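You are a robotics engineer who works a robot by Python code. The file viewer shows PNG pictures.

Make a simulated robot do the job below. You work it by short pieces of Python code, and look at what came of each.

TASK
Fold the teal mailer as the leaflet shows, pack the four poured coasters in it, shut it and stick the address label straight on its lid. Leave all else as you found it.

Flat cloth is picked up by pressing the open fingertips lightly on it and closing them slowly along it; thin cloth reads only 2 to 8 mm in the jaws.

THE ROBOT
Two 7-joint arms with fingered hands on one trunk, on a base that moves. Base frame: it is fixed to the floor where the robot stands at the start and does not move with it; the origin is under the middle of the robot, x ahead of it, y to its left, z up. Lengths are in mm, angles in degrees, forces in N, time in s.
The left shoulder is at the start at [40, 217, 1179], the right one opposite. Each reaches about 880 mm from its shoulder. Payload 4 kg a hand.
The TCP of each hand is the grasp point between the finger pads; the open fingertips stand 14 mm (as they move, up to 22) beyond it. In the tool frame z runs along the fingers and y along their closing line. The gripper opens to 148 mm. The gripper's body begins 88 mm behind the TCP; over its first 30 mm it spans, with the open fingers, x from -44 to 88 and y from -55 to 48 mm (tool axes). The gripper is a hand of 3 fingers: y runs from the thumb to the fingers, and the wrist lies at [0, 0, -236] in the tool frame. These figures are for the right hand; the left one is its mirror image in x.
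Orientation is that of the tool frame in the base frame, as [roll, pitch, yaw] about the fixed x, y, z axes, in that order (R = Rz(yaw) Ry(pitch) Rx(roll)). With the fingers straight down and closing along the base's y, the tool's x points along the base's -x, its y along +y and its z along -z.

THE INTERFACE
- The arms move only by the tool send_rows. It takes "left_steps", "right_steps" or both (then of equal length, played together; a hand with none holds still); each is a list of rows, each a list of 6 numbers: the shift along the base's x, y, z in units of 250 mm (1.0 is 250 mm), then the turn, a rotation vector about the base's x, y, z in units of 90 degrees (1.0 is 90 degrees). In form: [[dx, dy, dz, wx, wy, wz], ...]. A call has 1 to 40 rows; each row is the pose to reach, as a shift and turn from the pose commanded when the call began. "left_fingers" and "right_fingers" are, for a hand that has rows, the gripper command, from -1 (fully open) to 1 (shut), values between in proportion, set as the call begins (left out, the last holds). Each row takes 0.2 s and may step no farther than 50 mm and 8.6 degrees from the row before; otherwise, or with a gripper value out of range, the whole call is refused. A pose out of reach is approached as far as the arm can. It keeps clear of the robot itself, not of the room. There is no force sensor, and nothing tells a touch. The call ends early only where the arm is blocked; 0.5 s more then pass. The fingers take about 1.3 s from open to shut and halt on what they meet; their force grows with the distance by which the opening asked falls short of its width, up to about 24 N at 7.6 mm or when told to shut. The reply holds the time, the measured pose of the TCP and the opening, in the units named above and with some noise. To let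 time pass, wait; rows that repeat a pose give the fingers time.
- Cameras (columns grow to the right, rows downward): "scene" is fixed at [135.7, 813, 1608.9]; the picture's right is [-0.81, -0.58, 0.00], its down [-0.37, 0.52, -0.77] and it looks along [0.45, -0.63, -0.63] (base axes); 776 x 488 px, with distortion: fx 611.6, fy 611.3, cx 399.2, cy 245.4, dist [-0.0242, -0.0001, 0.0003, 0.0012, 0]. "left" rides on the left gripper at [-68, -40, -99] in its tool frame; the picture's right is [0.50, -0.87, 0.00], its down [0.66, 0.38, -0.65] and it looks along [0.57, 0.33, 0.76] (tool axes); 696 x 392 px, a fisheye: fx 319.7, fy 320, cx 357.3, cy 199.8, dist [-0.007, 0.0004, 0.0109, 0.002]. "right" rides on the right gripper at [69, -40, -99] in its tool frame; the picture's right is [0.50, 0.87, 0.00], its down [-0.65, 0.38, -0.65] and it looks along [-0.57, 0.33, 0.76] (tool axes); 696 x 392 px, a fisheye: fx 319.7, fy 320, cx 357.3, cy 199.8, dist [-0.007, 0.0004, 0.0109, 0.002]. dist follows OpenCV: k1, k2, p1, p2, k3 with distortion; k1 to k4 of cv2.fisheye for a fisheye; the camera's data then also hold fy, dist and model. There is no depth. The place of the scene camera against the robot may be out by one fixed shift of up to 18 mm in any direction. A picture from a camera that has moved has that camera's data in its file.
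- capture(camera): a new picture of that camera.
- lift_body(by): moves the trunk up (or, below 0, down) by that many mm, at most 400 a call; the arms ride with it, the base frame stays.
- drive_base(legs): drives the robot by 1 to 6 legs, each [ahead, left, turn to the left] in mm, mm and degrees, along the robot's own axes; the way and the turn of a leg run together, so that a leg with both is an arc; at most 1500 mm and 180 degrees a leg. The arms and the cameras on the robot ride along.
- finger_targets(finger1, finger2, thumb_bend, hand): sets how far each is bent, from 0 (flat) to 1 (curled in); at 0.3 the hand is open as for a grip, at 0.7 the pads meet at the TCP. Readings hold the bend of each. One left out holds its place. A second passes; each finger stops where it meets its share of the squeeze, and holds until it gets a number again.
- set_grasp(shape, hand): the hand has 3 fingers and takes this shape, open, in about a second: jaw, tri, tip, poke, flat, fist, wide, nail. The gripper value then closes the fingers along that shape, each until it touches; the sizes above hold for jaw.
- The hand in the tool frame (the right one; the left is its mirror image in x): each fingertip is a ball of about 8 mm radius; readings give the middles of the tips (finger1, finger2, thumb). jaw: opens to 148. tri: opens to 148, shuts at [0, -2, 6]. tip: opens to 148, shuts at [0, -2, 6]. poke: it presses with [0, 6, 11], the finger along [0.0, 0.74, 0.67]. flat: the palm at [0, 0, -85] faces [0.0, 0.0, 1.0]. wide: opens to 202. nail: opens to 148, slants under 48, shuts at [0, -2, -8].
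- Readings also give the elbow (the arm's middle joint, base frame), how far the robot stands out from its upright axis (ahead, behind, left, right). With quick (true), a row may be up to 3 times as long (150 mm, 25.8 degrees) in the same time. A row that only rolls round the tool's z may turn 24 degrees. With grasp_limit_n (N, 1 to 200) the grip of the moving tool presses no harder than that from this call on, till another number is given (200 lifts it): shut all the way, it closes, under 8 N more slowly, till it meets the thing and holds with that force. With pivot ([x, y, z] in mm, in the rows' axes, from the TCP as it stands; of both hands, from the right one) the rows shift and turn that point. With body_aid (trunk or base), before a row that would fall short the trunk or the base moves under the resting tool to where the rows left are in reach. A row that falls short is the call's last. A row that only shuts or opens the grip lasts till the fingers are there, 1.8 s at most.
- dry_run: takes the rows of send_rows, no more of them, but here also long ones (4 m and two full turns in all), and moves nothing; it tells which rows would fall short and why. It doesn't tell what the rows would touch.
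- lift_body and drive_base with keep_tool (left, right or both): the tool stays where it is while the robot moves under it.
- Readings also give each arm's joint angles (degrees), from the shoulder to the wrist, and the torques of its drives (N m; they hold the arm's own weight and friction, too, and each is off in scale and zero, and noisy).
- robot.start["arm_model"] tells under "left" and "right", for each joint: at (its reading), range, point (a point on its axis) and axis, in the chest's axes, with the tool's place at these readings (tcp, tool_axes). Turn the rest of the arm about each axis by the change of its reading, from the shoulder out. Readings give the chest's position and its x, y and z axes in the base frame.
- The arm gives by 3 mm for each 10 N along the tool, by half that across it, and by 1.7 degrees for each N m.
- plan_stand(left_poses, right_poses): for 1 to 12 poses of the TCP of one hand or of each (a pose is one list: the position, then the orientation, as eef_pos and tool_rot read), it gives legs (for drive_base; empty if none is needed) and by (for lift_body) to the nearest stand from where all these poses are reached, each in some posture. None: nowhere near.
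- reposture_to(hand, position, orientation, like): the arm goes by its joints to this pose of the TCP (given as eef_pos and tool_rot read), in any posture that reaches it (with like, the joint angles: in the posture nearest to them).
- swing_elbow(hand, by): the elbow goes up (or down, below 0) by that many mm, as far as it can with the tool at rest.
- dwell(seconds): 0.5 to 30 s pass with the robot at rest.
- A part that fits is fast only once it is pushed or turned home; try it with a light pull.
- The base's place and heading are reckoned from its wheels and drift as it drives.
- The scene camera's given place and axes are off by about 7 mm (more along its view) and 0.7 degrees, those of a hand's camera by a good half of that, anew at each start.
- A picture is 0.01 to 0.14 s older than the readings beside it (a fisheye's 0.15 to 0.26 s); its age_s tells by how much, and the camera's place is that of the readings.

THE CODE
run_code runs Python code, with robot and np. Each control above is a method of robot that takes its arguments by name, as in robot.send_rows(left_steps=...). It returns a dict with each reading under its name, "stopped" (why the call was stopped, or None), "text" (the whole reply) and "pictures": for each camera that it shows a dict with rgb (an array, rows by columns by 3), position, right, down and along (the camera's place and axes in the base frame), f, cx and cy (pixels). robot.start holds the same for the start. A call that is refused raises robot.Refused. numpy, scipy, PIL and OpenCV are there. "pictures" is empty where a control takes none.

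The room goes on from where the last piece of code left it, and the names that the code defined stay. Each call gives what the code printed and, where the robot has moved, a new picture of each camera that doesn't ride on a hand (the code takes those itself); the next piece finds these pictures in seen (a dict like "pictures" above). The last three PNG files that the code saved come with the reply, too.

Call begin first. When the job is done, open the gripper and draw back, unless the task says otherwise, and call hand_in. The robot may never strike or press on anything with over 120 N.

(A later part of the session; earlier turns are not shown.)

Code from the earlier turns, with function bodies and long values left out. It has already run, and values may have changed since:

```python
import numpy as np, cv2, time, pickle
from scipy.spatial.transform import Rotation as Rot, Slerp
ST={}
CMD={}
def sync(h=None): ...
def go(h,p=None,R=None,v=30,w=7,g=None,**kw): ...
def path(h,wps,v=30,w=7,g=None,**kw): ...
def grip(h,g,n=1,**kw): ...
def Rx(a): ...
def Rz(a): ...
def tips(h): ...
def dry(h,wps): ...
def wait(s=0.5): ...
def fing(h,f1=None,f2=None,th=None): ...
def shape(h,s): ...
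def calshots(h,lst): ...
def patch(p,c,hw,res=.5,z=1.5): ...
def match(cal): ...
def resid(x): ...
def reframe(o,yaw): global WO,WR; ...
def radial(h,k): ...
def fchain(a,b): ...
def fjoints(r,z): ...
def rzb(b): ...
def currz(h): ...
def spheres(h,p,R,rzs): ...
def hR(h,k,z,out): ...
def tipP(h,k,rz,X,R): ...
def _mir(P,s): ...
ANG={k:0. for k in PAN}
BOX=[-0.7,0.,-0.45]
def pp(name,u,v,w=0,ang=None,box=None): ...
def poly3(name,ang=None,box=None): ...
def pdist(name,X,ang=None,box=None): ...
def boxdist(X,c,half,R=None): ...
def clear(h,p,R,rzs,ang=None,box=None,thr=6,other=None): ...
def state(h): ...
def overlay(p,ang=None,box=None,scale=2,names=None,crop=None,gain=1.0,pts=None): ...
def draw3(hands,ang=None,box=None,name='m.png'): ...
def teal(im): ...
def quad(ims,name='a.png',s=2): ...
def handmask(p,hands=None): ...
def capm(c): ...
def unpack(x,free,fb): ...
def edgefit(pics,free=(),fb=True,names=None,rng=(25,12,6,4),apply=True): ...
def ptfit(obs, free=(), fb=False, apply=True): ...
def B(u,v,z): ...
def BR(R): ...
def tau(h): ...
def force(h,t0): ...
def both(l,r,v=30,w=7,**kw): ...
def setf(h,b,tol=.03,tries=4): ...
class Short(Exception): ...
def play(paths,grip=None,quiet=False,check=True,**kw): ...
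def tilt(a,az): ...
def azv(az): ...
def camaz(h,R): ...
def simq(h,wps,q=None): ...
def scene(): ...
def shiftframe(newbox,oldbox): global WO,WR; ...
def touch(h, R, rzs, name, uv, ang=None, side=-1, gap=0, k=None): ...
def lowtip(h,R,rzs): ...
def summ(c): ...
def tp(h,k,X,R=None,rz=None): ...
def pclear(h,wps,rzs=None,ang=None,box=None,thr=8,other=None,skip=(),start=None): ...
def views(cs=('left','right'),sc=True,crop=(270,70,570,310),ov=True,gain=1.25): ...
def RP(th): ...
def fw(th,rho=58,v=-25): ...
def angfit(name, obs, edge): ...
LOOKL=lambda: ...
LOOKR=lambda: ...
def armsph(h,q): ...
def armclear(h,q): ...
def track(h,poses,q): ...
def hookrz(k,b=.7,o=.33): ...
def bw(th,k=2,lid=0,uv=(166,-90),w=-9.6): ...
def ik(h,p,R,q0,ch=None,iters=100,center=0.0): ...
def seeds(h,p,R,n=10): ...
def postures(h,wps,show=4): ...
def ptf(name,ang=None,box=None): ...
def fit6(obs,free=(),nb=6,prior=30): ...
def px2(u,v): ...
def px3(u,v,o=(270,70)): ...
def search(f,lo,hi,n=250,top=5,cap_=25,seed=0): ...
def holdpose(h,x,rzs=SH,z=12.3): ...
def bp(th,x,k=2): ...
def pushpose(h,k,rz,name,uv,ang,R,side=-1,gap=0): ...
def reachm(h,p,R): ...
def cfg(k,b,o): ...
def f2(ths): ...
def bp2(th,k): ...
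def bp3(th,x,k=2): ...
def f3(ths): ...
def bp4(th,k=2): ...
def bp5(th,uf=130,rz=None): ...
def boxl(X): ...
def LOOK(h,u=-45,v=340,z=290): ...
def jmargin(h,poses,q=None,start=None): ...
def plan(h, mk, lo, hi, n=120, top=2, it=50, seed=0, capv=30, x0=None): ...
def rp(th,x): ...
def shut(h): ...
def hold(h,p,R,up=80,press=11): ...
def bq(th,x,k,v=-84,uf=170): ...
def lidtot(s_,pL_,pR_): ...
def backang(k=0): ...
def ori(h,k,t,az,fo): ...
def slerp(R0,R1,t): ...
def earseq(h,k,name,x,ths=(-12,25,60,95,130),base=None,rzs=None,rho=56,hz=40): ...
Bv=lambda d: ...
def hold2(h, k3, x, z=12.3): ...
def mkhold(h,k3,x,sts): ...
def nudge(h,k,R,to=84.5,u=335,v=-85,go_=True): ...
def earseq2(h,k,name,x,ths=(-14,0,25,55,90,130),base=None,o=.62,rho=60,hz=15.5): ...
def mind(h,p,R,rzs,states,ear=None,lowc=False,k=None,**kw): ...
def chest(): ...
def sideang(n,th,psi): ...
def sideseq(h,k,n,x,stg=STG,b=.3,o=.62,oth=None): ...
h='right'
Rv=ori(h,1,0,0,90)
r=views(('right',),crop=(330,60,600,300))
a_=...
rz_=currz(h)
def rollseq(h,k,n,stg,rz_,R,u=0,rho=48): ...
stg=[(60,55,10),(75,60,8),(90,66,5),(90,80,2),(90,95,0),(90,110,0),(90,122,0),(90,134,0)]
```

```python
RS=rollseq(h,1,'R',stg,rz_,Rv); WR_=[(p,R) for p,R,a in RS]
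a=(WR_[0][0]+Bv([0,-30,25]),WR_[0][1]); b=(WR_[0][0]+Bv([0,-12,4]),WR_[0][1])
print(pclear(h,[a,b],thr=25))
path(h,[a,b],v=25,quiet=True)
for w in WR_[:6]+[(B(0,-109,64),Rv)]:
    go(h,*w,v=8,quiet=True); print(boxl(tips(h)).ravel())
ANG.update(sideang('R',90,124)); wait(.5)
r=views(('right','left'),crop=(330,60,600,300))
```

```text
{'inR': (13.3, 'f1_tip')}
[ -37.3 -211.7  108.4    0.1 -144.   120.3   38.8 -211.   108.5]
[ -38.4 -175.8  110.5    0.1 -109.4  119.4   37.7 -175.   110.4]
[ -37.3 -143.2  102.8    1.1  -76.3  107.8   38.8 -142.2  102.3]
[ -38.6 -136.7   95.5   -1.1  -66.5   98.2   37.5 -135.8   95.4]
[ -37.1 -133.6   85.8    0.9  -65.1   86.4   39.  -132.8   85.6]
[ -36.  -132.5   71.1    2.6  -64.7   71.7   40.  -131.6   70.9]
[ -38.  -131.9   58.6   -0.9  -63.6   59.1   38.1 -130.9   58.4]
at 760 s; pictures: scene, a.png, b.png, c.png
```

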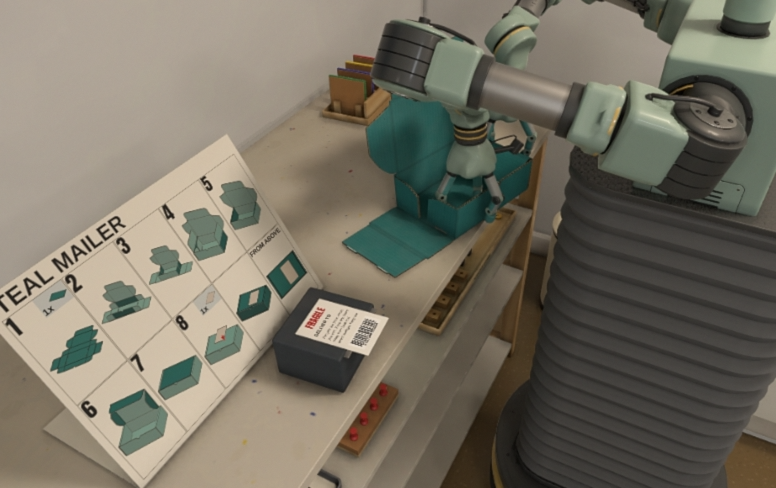

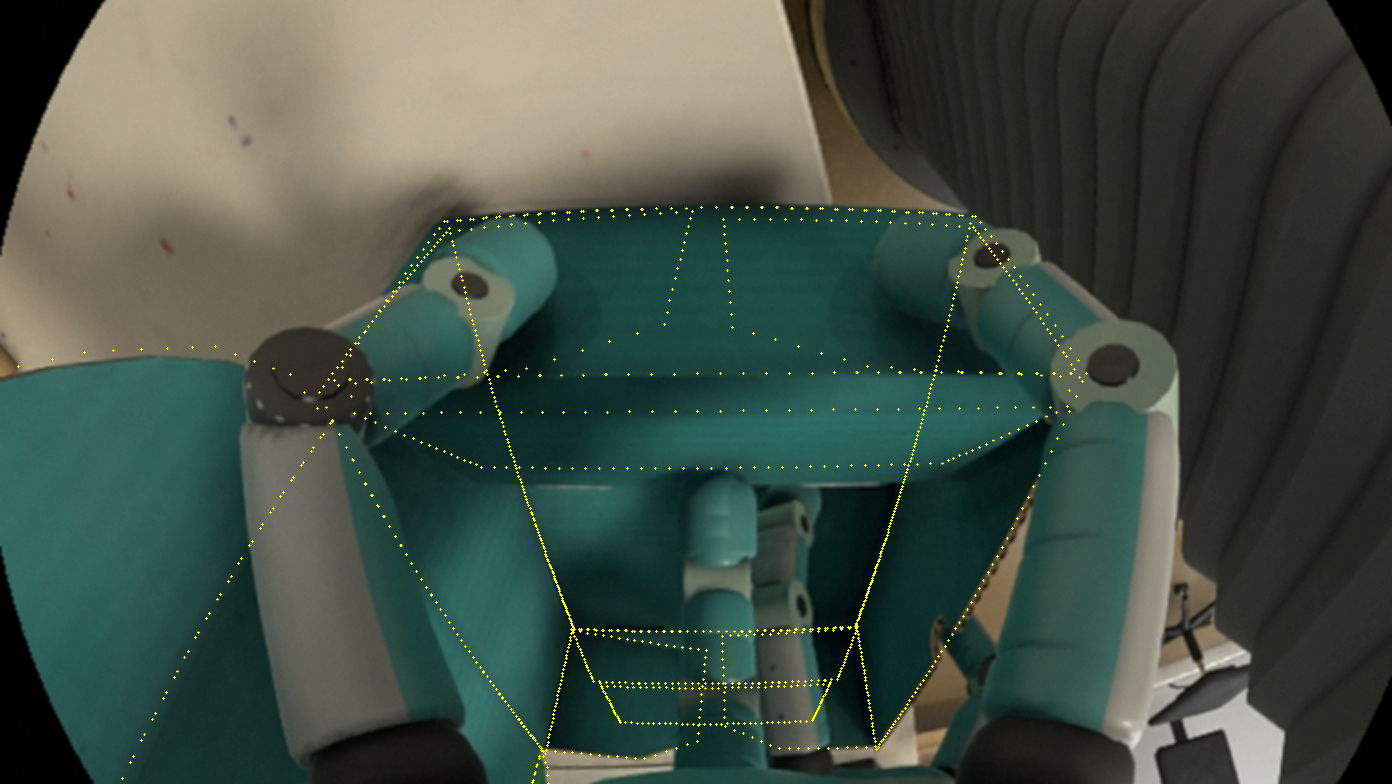

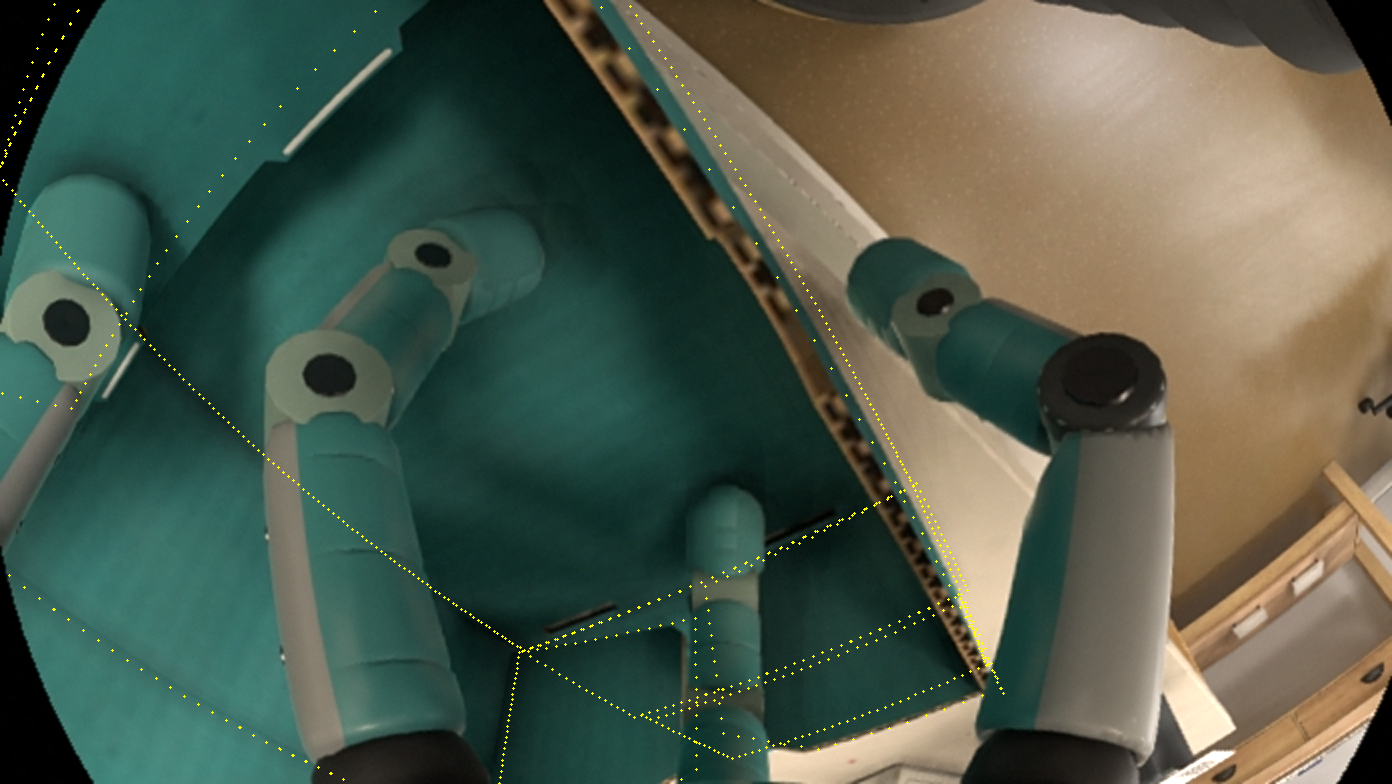

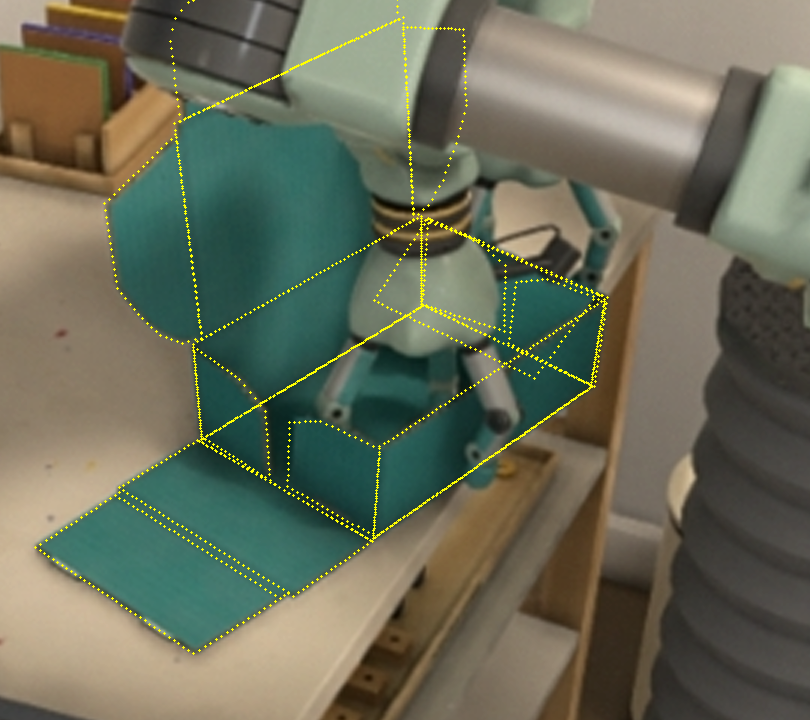

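```python
go(h,B(0,-109,55),Rv,v=5,quiet=True); print(boxl(tips(h)).ravel())
for v_,z_,g in ((-111,49,.15),(-113.5,43,.3),(-116,38,.45)):
    go(h,B(0,v_,z_),Rv,v=3,g=g,quiet=True); wait(.5); print(g,boxl(tips(h)).ravel(),ST['right_finger_gap'])
ANG.update(sideang('R',90,163))
r=views(('right','left'),crop=(330,60,600,300))
```

```text
[ -37.5 -132.3   49.5    0.5  -63.    51.    38.6 -131.4   49.3]
0.15 [ -33.2 -130.7   44.3    0.9  -70.7   43.9   35.  -131.1   42.9] 62.4
0.3 [ -23.1 -129.5   39.6    0.9  -80.5   39.5   25.4 -127.4   39.3] 46.9
0.45 [ -20.8 -128.7   34.5    1.4  -89.8   34.4   20.  -128.6   34.1] 36.8
at 766 s; pictures: scene, a.png, b.png, c.png
```

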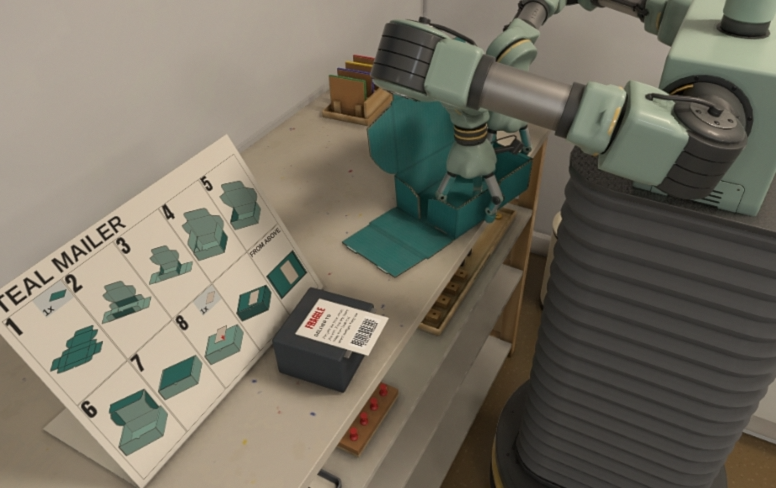

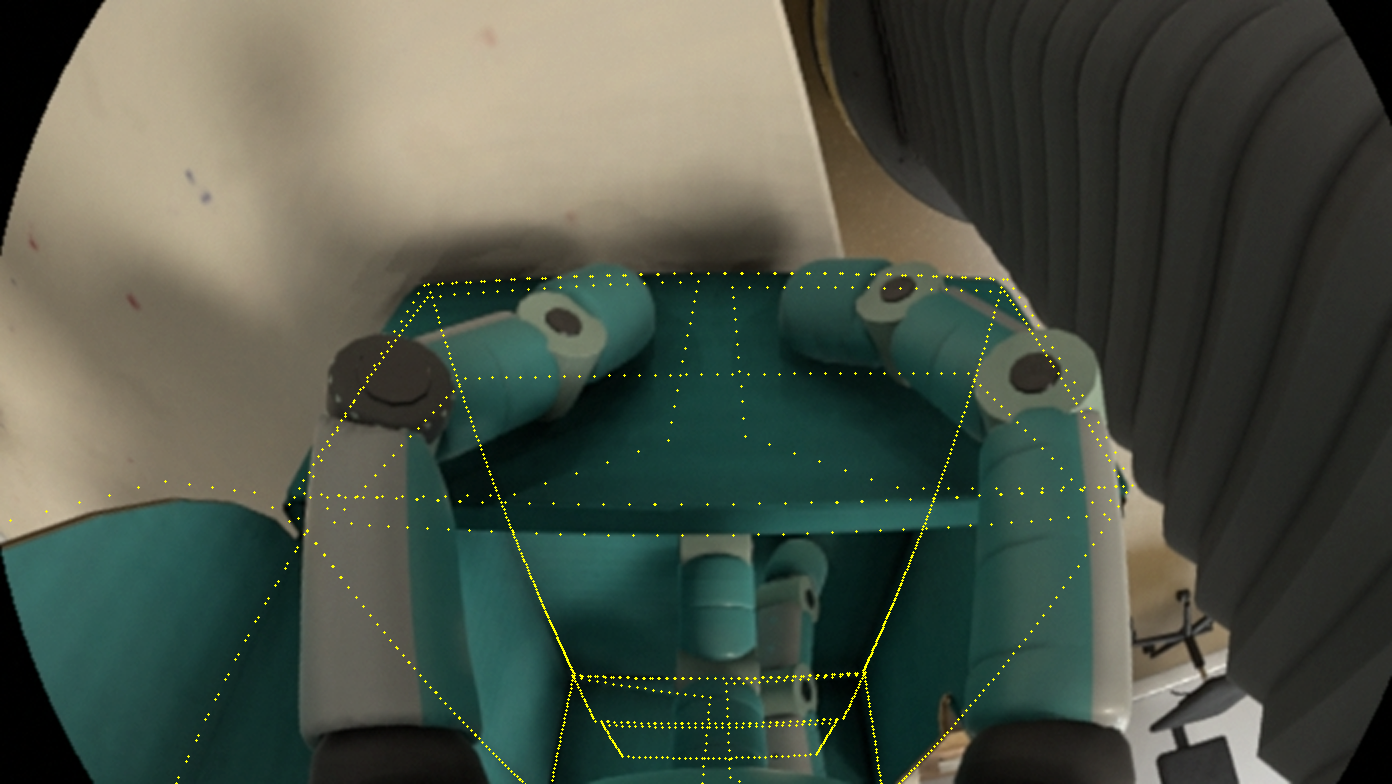

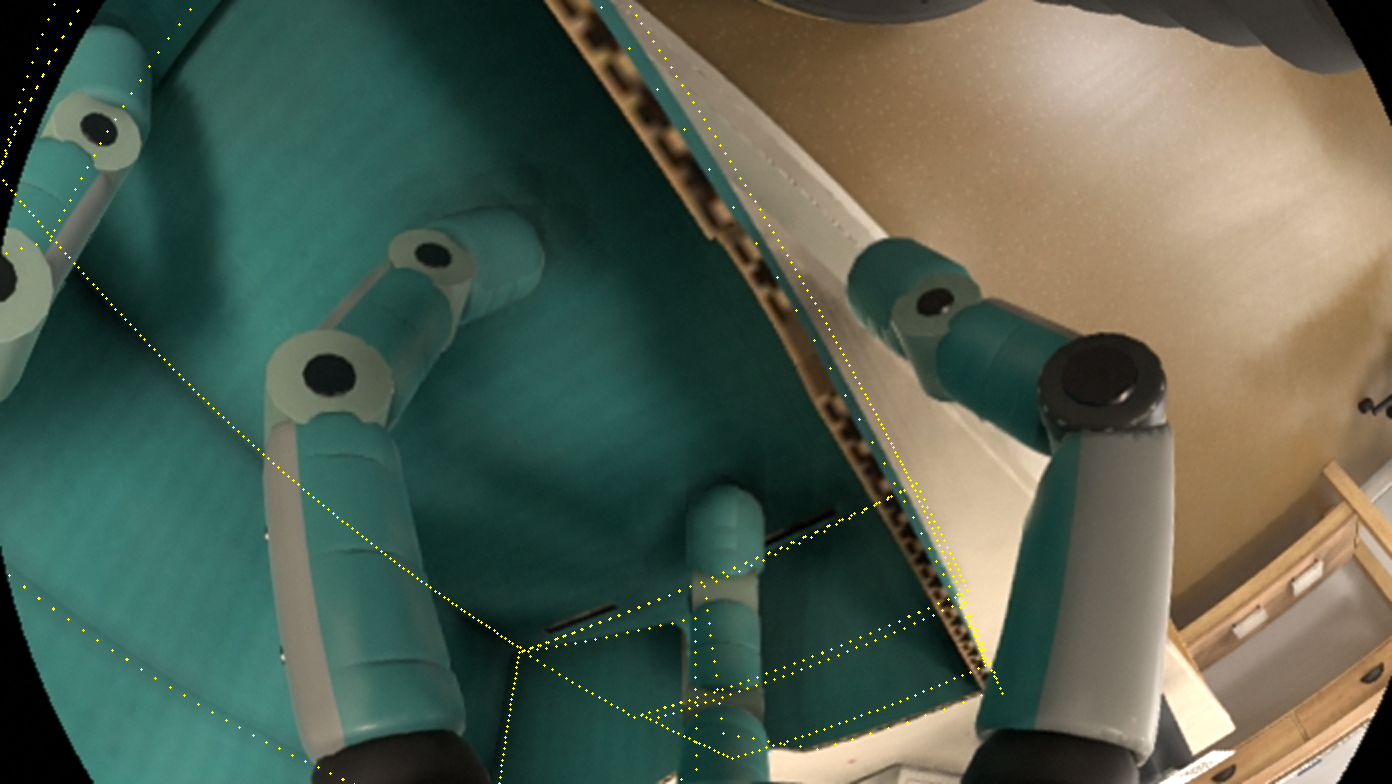

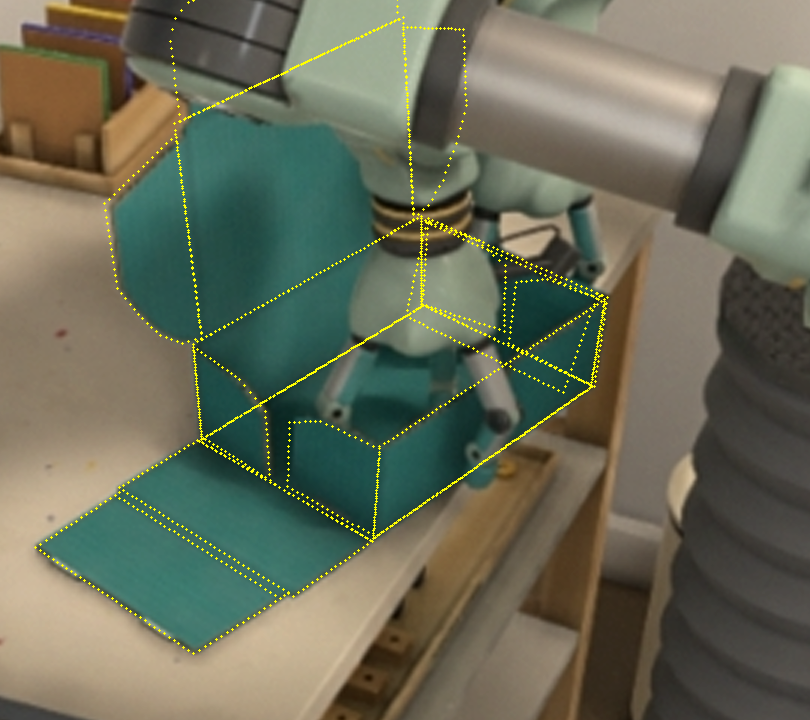

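```python
for v_,z_,g in ((-118,35,.6),(-119,34,.75),(-119,33,1.)):
    go(h,B(0,v_,z_),Rv,v=2,g=g,quiet=True); wait(.7); print(g,boxl(tips(h)).ravel(),ST['right_finger_gap'])
ANG.update(sideang('R',90,180))
r=views(('right','left'),crop=(330,60,600,300))
```

```text
0.6 [  -9.3 -127.8   34.6    0.   -93.9   31.6   17.7 -128.    32.7] 33.5
0.75 [  -4.5 -124.4   36.5    0.2  -94.    31.4   13.2 -124.5   33. ] 29.2
1.0 [  -3.1 -126.4   36.1    1.8 -106.3   33.    10.2 -125.9   34.2] 23.8
at 771 s; pictures: scene, a.png, b.png, c.png
```

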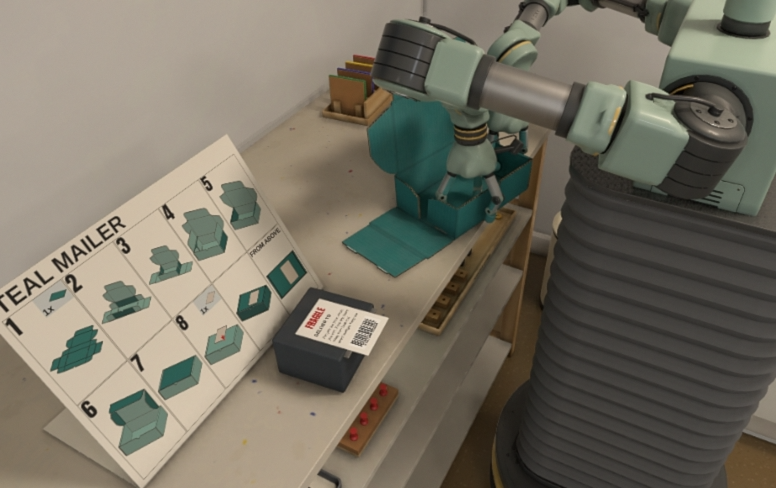

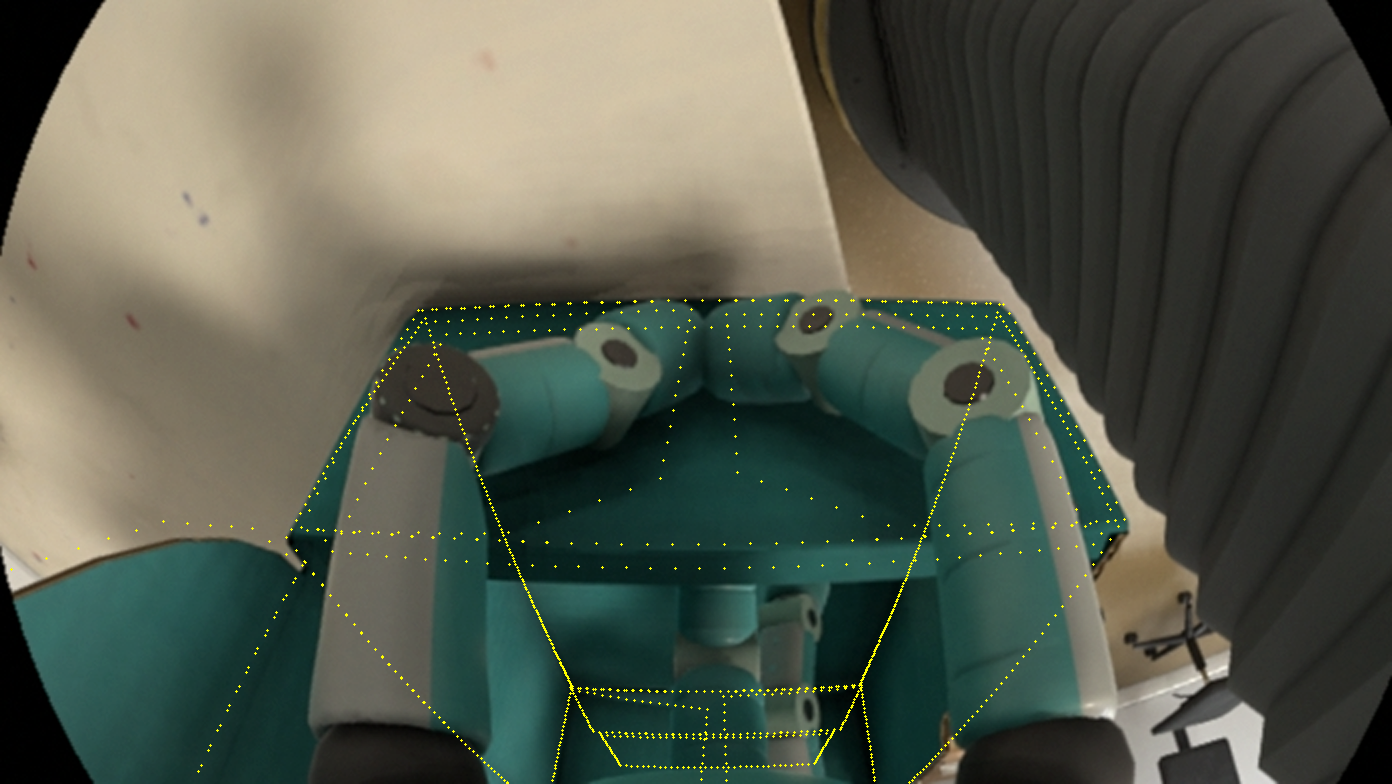

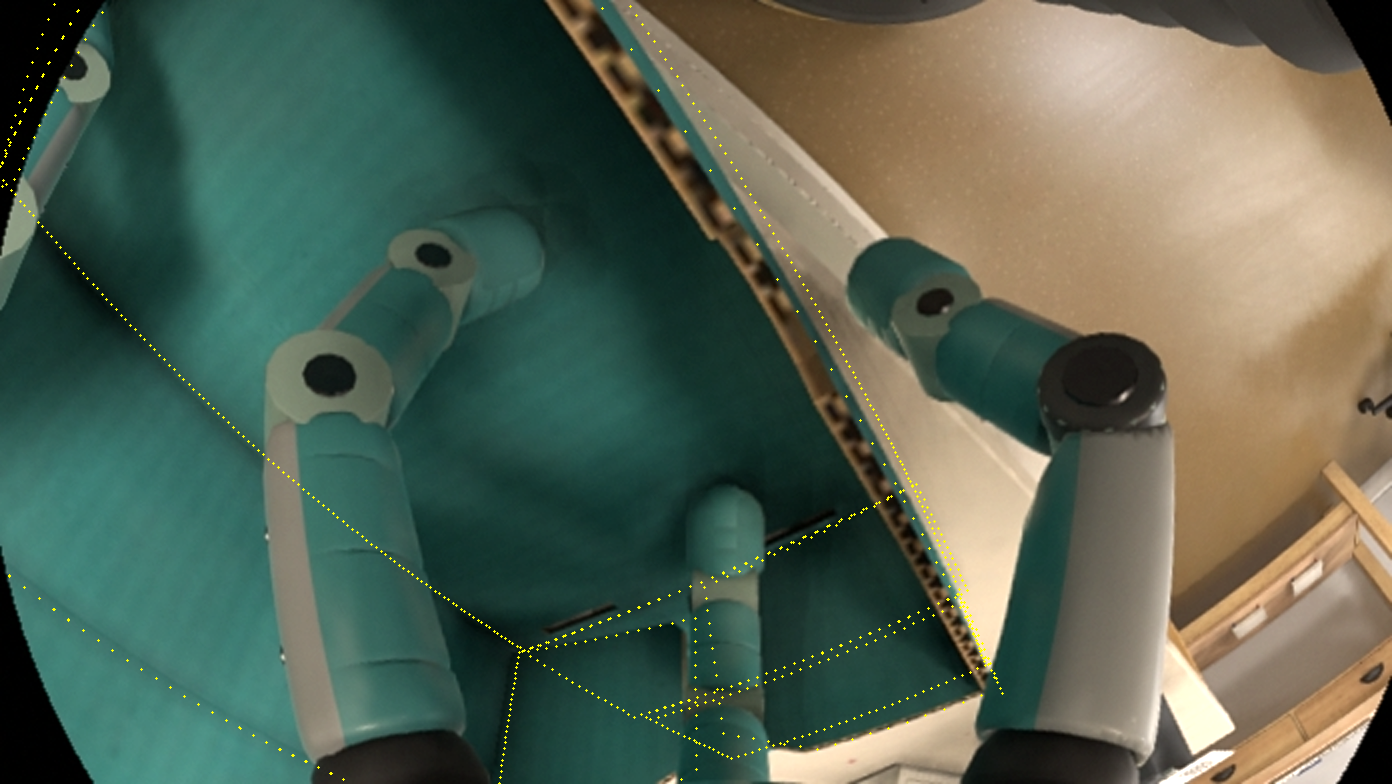

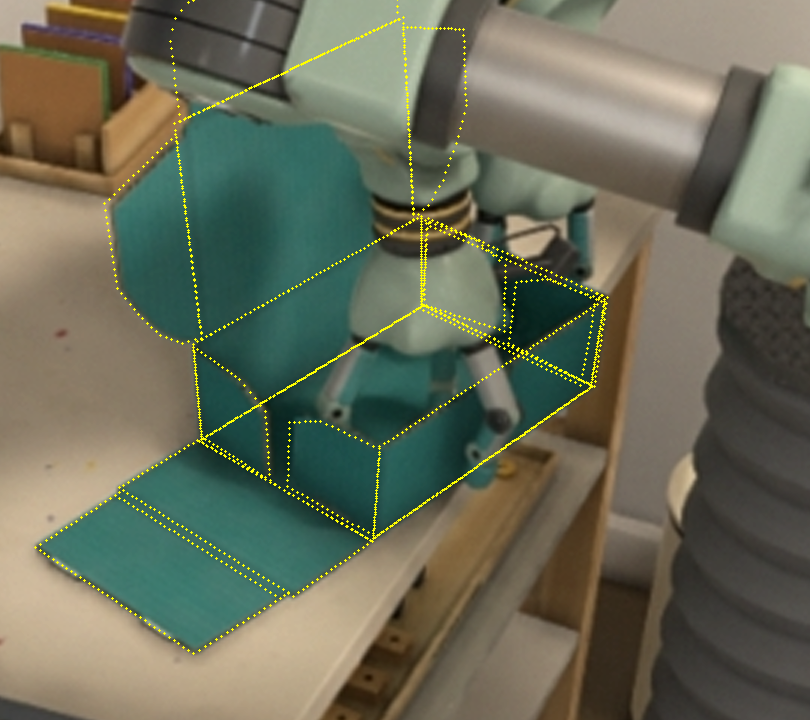

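```python
go(h,B(0,-117,35),Rv,v=2,g=.5,quiet=True); wait(.7); print(boxl(tips(h)).ravel())
go(h,B(0,-113,37),Rv,v=2,g=.0,quiet=True); wait(.7); print(boxl(tips(h)).ravel())
go(h,B(0,-113,115),Rv,v=15)
r=views(('right','left'),crop=(330,60,600,300),ov=False,gain=1.6)
```

```text
[ -23.5 -129.2   27.8   -0.3  -90.9   28.6   23.8 -130.1   29.1]
[ -39.  -135.1   31.8    1.6  -69.2   31.9   39.1 -135.5   32.1]
right pos [-156.1 -161.   115.6] err [ 0.8 -0.   0.6] aerr [ 0.4 -0.1 -0.1] gap 73.8 q [ 101.   33. -102.  125. -115.   95.  109.] t 776.3
at 776 s; pictures: scene, a.png, b.png, c.png
```

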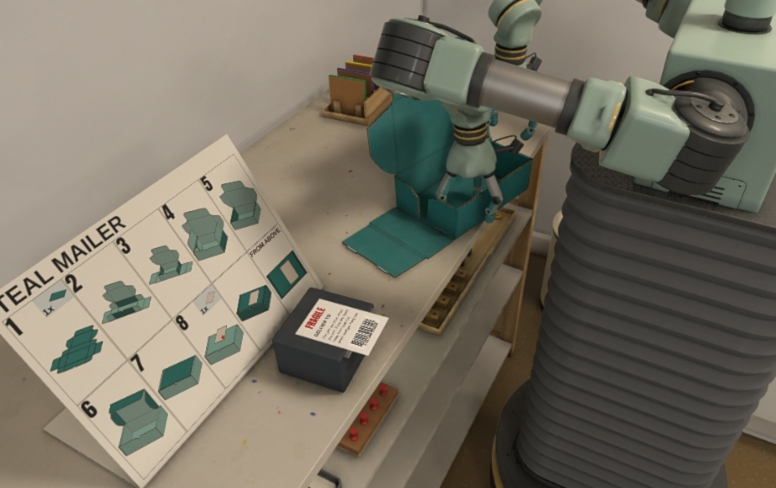

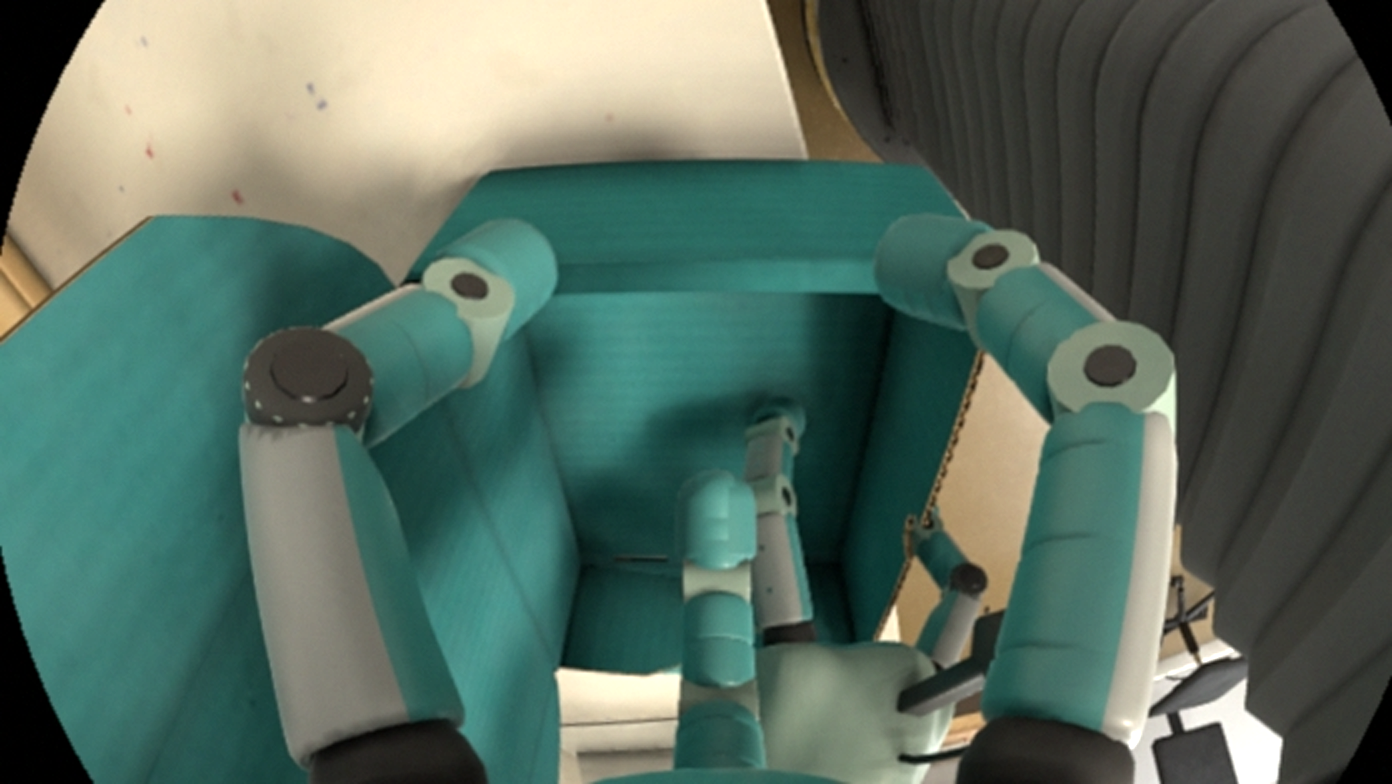

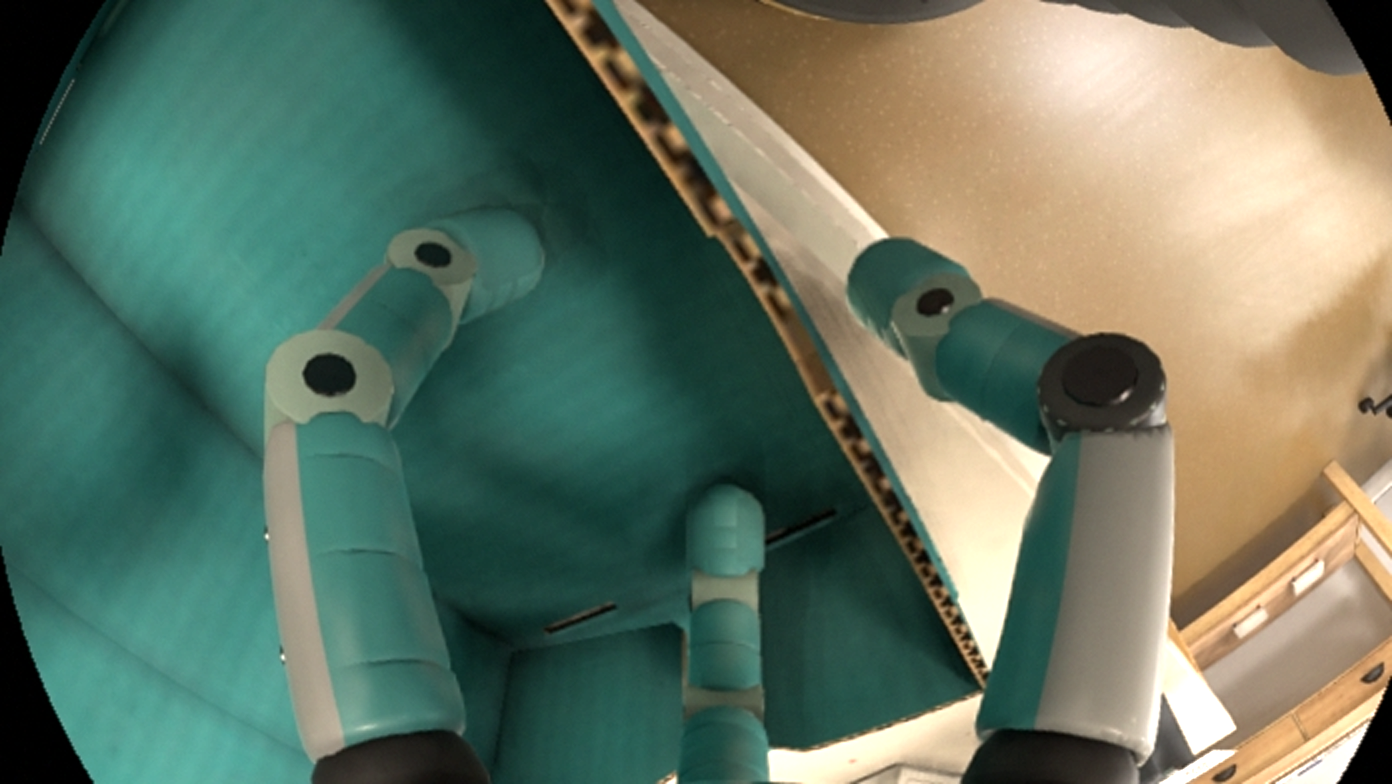

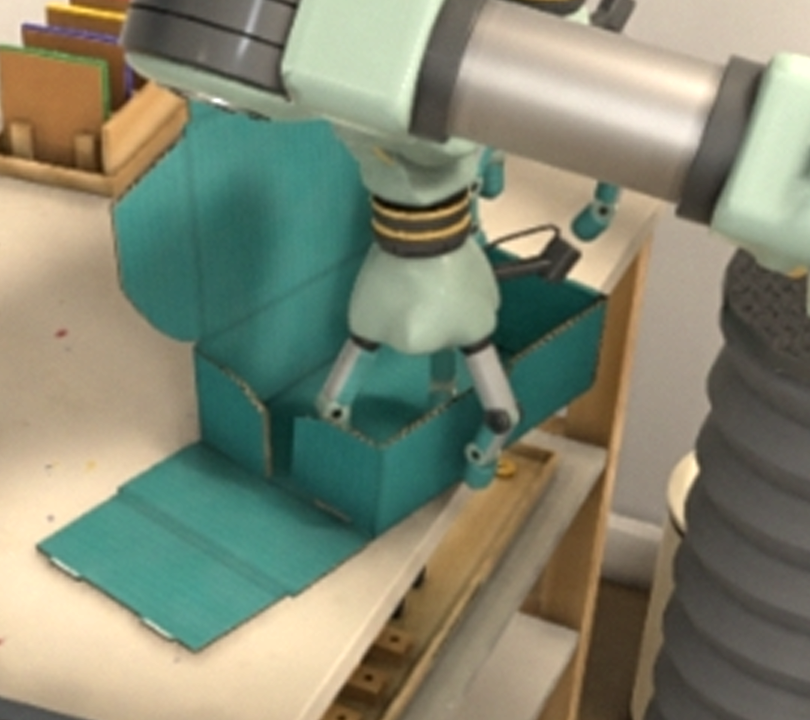

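```python
ANG.update(back=86.5,lid=-2.5,front=89,beR=90,feR=90)
fing('left',th=.3); wait(1)
p0,R0=CMD['left']
go('left',p0+[0,0,25],v=8,quiet=True); sync('left'); go('left',p0+[0,0,125],v=20,quiet=True)
wl=[(B(-30,240,170),R0),(B(-30,270,190),ori('left',1,10,-90,-90))]
print(pclear('left',wl,thr=25,other=state('right')),simq('left',wl),dry('left',wl))
r=views(('left',),crop=(330,60,600,300),ov=False,gain=1.5)
```

```text
{'other': (24.3, 'f0_1')} end [  95.   53.  -82.  102.  143. -116.  -77.    0.] min [ 136. -116.  -77.] max [112. 143. -80.  85.   0.] every row is in reach
at 781 s; pictures: scene, a.png, c.png
```

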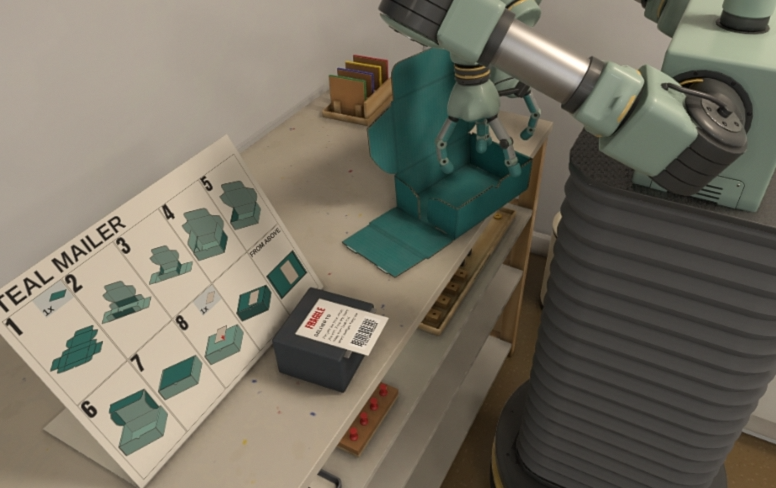

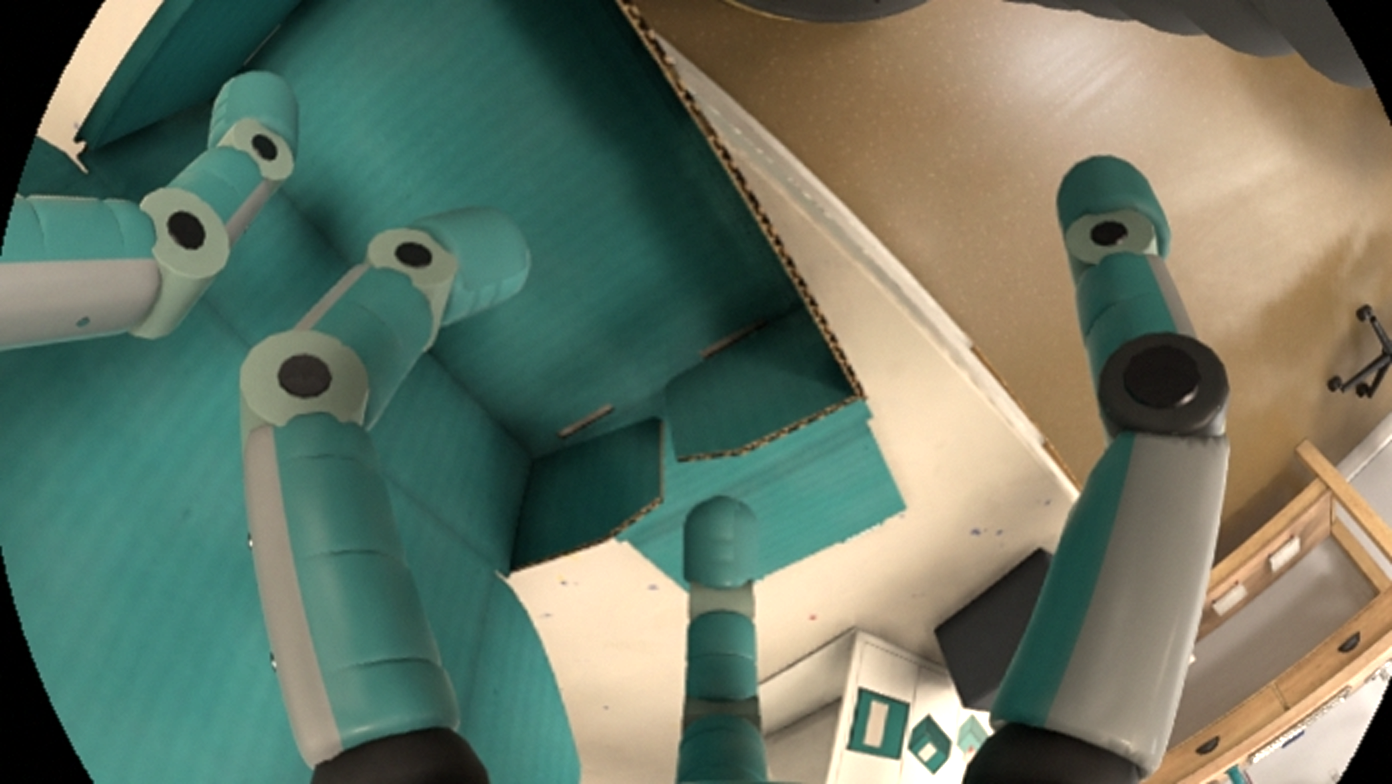

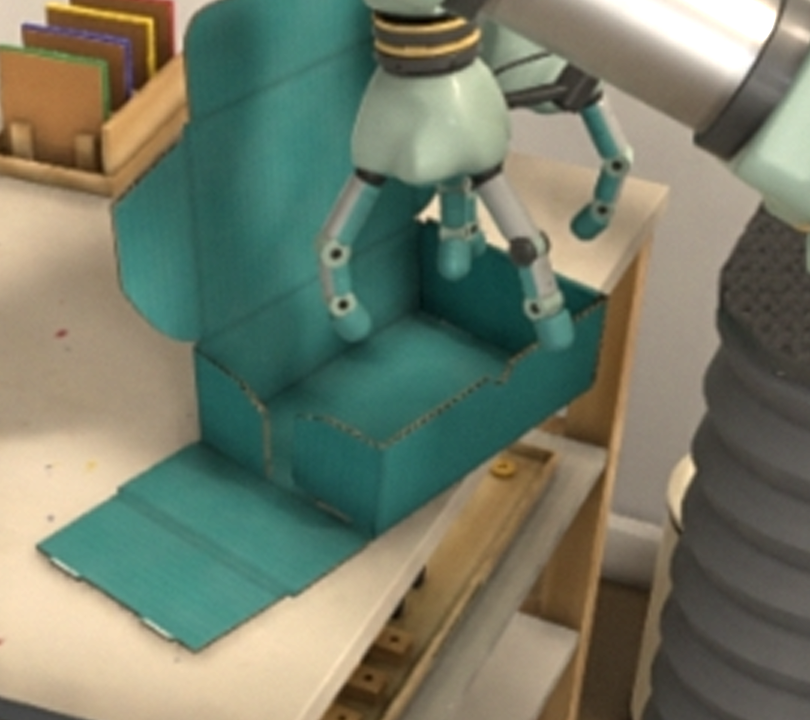

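```python
Rl=Rz(17)*hR('left',1,tilt(15,-90),azv(-90))
wl=[(B(-40,240,170),R0),(np.array([-190,290,170.]),slerp(R0,ori('left',1,10,-90,-90),.5)),(np.array([-200,300,170.]),Rl)]
print(pclear('left',wl,thr=25,other=state('right')),simq('left',wl)); t=dry('left',wl); print(t)
path('left',wl)
h='right'
go(h,B(0,-116,50),Rv,v=15,g=.3,quiet=True); grip(h,1,n=6,grasp_limit_n=14); print(boxl(tips(h)).ravel())
old=list(BOX); new=[-124,-50,17.4]
def carry(h,old,new,n=6,dz=0):
    p0,R0=CMD[h]; loc=Rz(-old[2]).apply(p0-[old[0],old[1],0]); out=[]
    for t in np.linspace(0,1,n+1)[1:]:
        b=np.array(old[:3])*(1-t)+np.array(new[:3])*t
        out.append((Rz(b[2]).apply(loc)+[b[0],b[1],dz*(t<1)],Rz(b[2]-old[2])*R0))
    return out
W=carry(h,old,new,dz=1.5); print(simq(h,W),dry(h,W))
```

```text
{'other': (24.5, 'f0_1')} end [ 110.   84. -100.  129.  135. -100.  -57.    0.] min [ 134. -108.  -57.] max [130. 143. -80.  85.   0.]
every row is in reach
left pos [-199.2  300.5  169.5] err [ 0.8  0.5 -0.5] aerr [-0.   0.2  0.1] gap 104.3 q [ 109.   84.  -99.  129.  136. -100.  -56.] t 787.8
right pos [-158.  -164.9   49.9] err [-0.2 -1.  -0.1] aerr [ 0.3 -0.  -0.1] gap 11.1 q [  93.   33. -106.  124. -123.   91.  111.] t 793.0
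[  -4.3 -122.    46.4    1.1 -101.1   44.8    7.2 -122.1   46.2]
end [  97.   29. -111.  108. -114.   85.   65.    0.] min [-121.   85.   65.] max [ 121. -114.   90.  103.    0.] every row is in reach
at 793 s; pictures: scene
```

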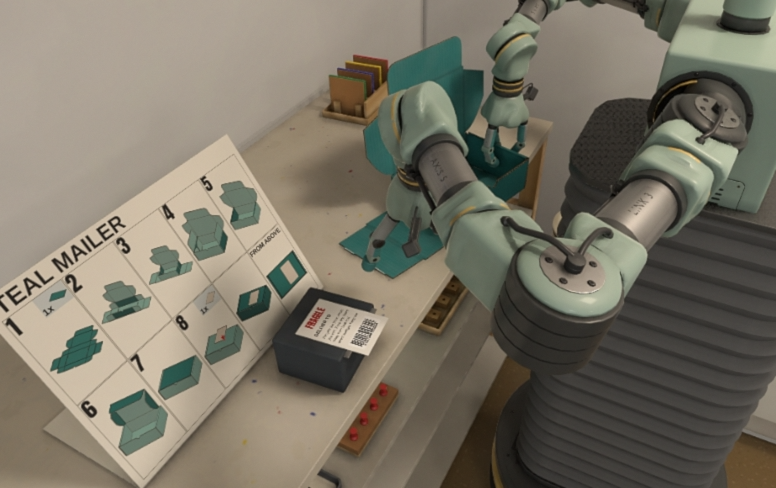

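```python
path(h,W,v=10,w=3); wait(.5)
BOX[:]=new; BOX[0]+=-0; BOX[1]+=3
r=views(('left','right'),crop=(330,30,600,300))
```

```text
right pos [ -88.6 -161.6   49.9] err [ 0.7 -1.  -0.1] aerr [-0.1  0.   0. ] gap 10.4 q [  97.   29. -111.  109. -114.   84.   66.] t 796.1
at 797 s; pictures: scene, a.png, b.png, c.png
```

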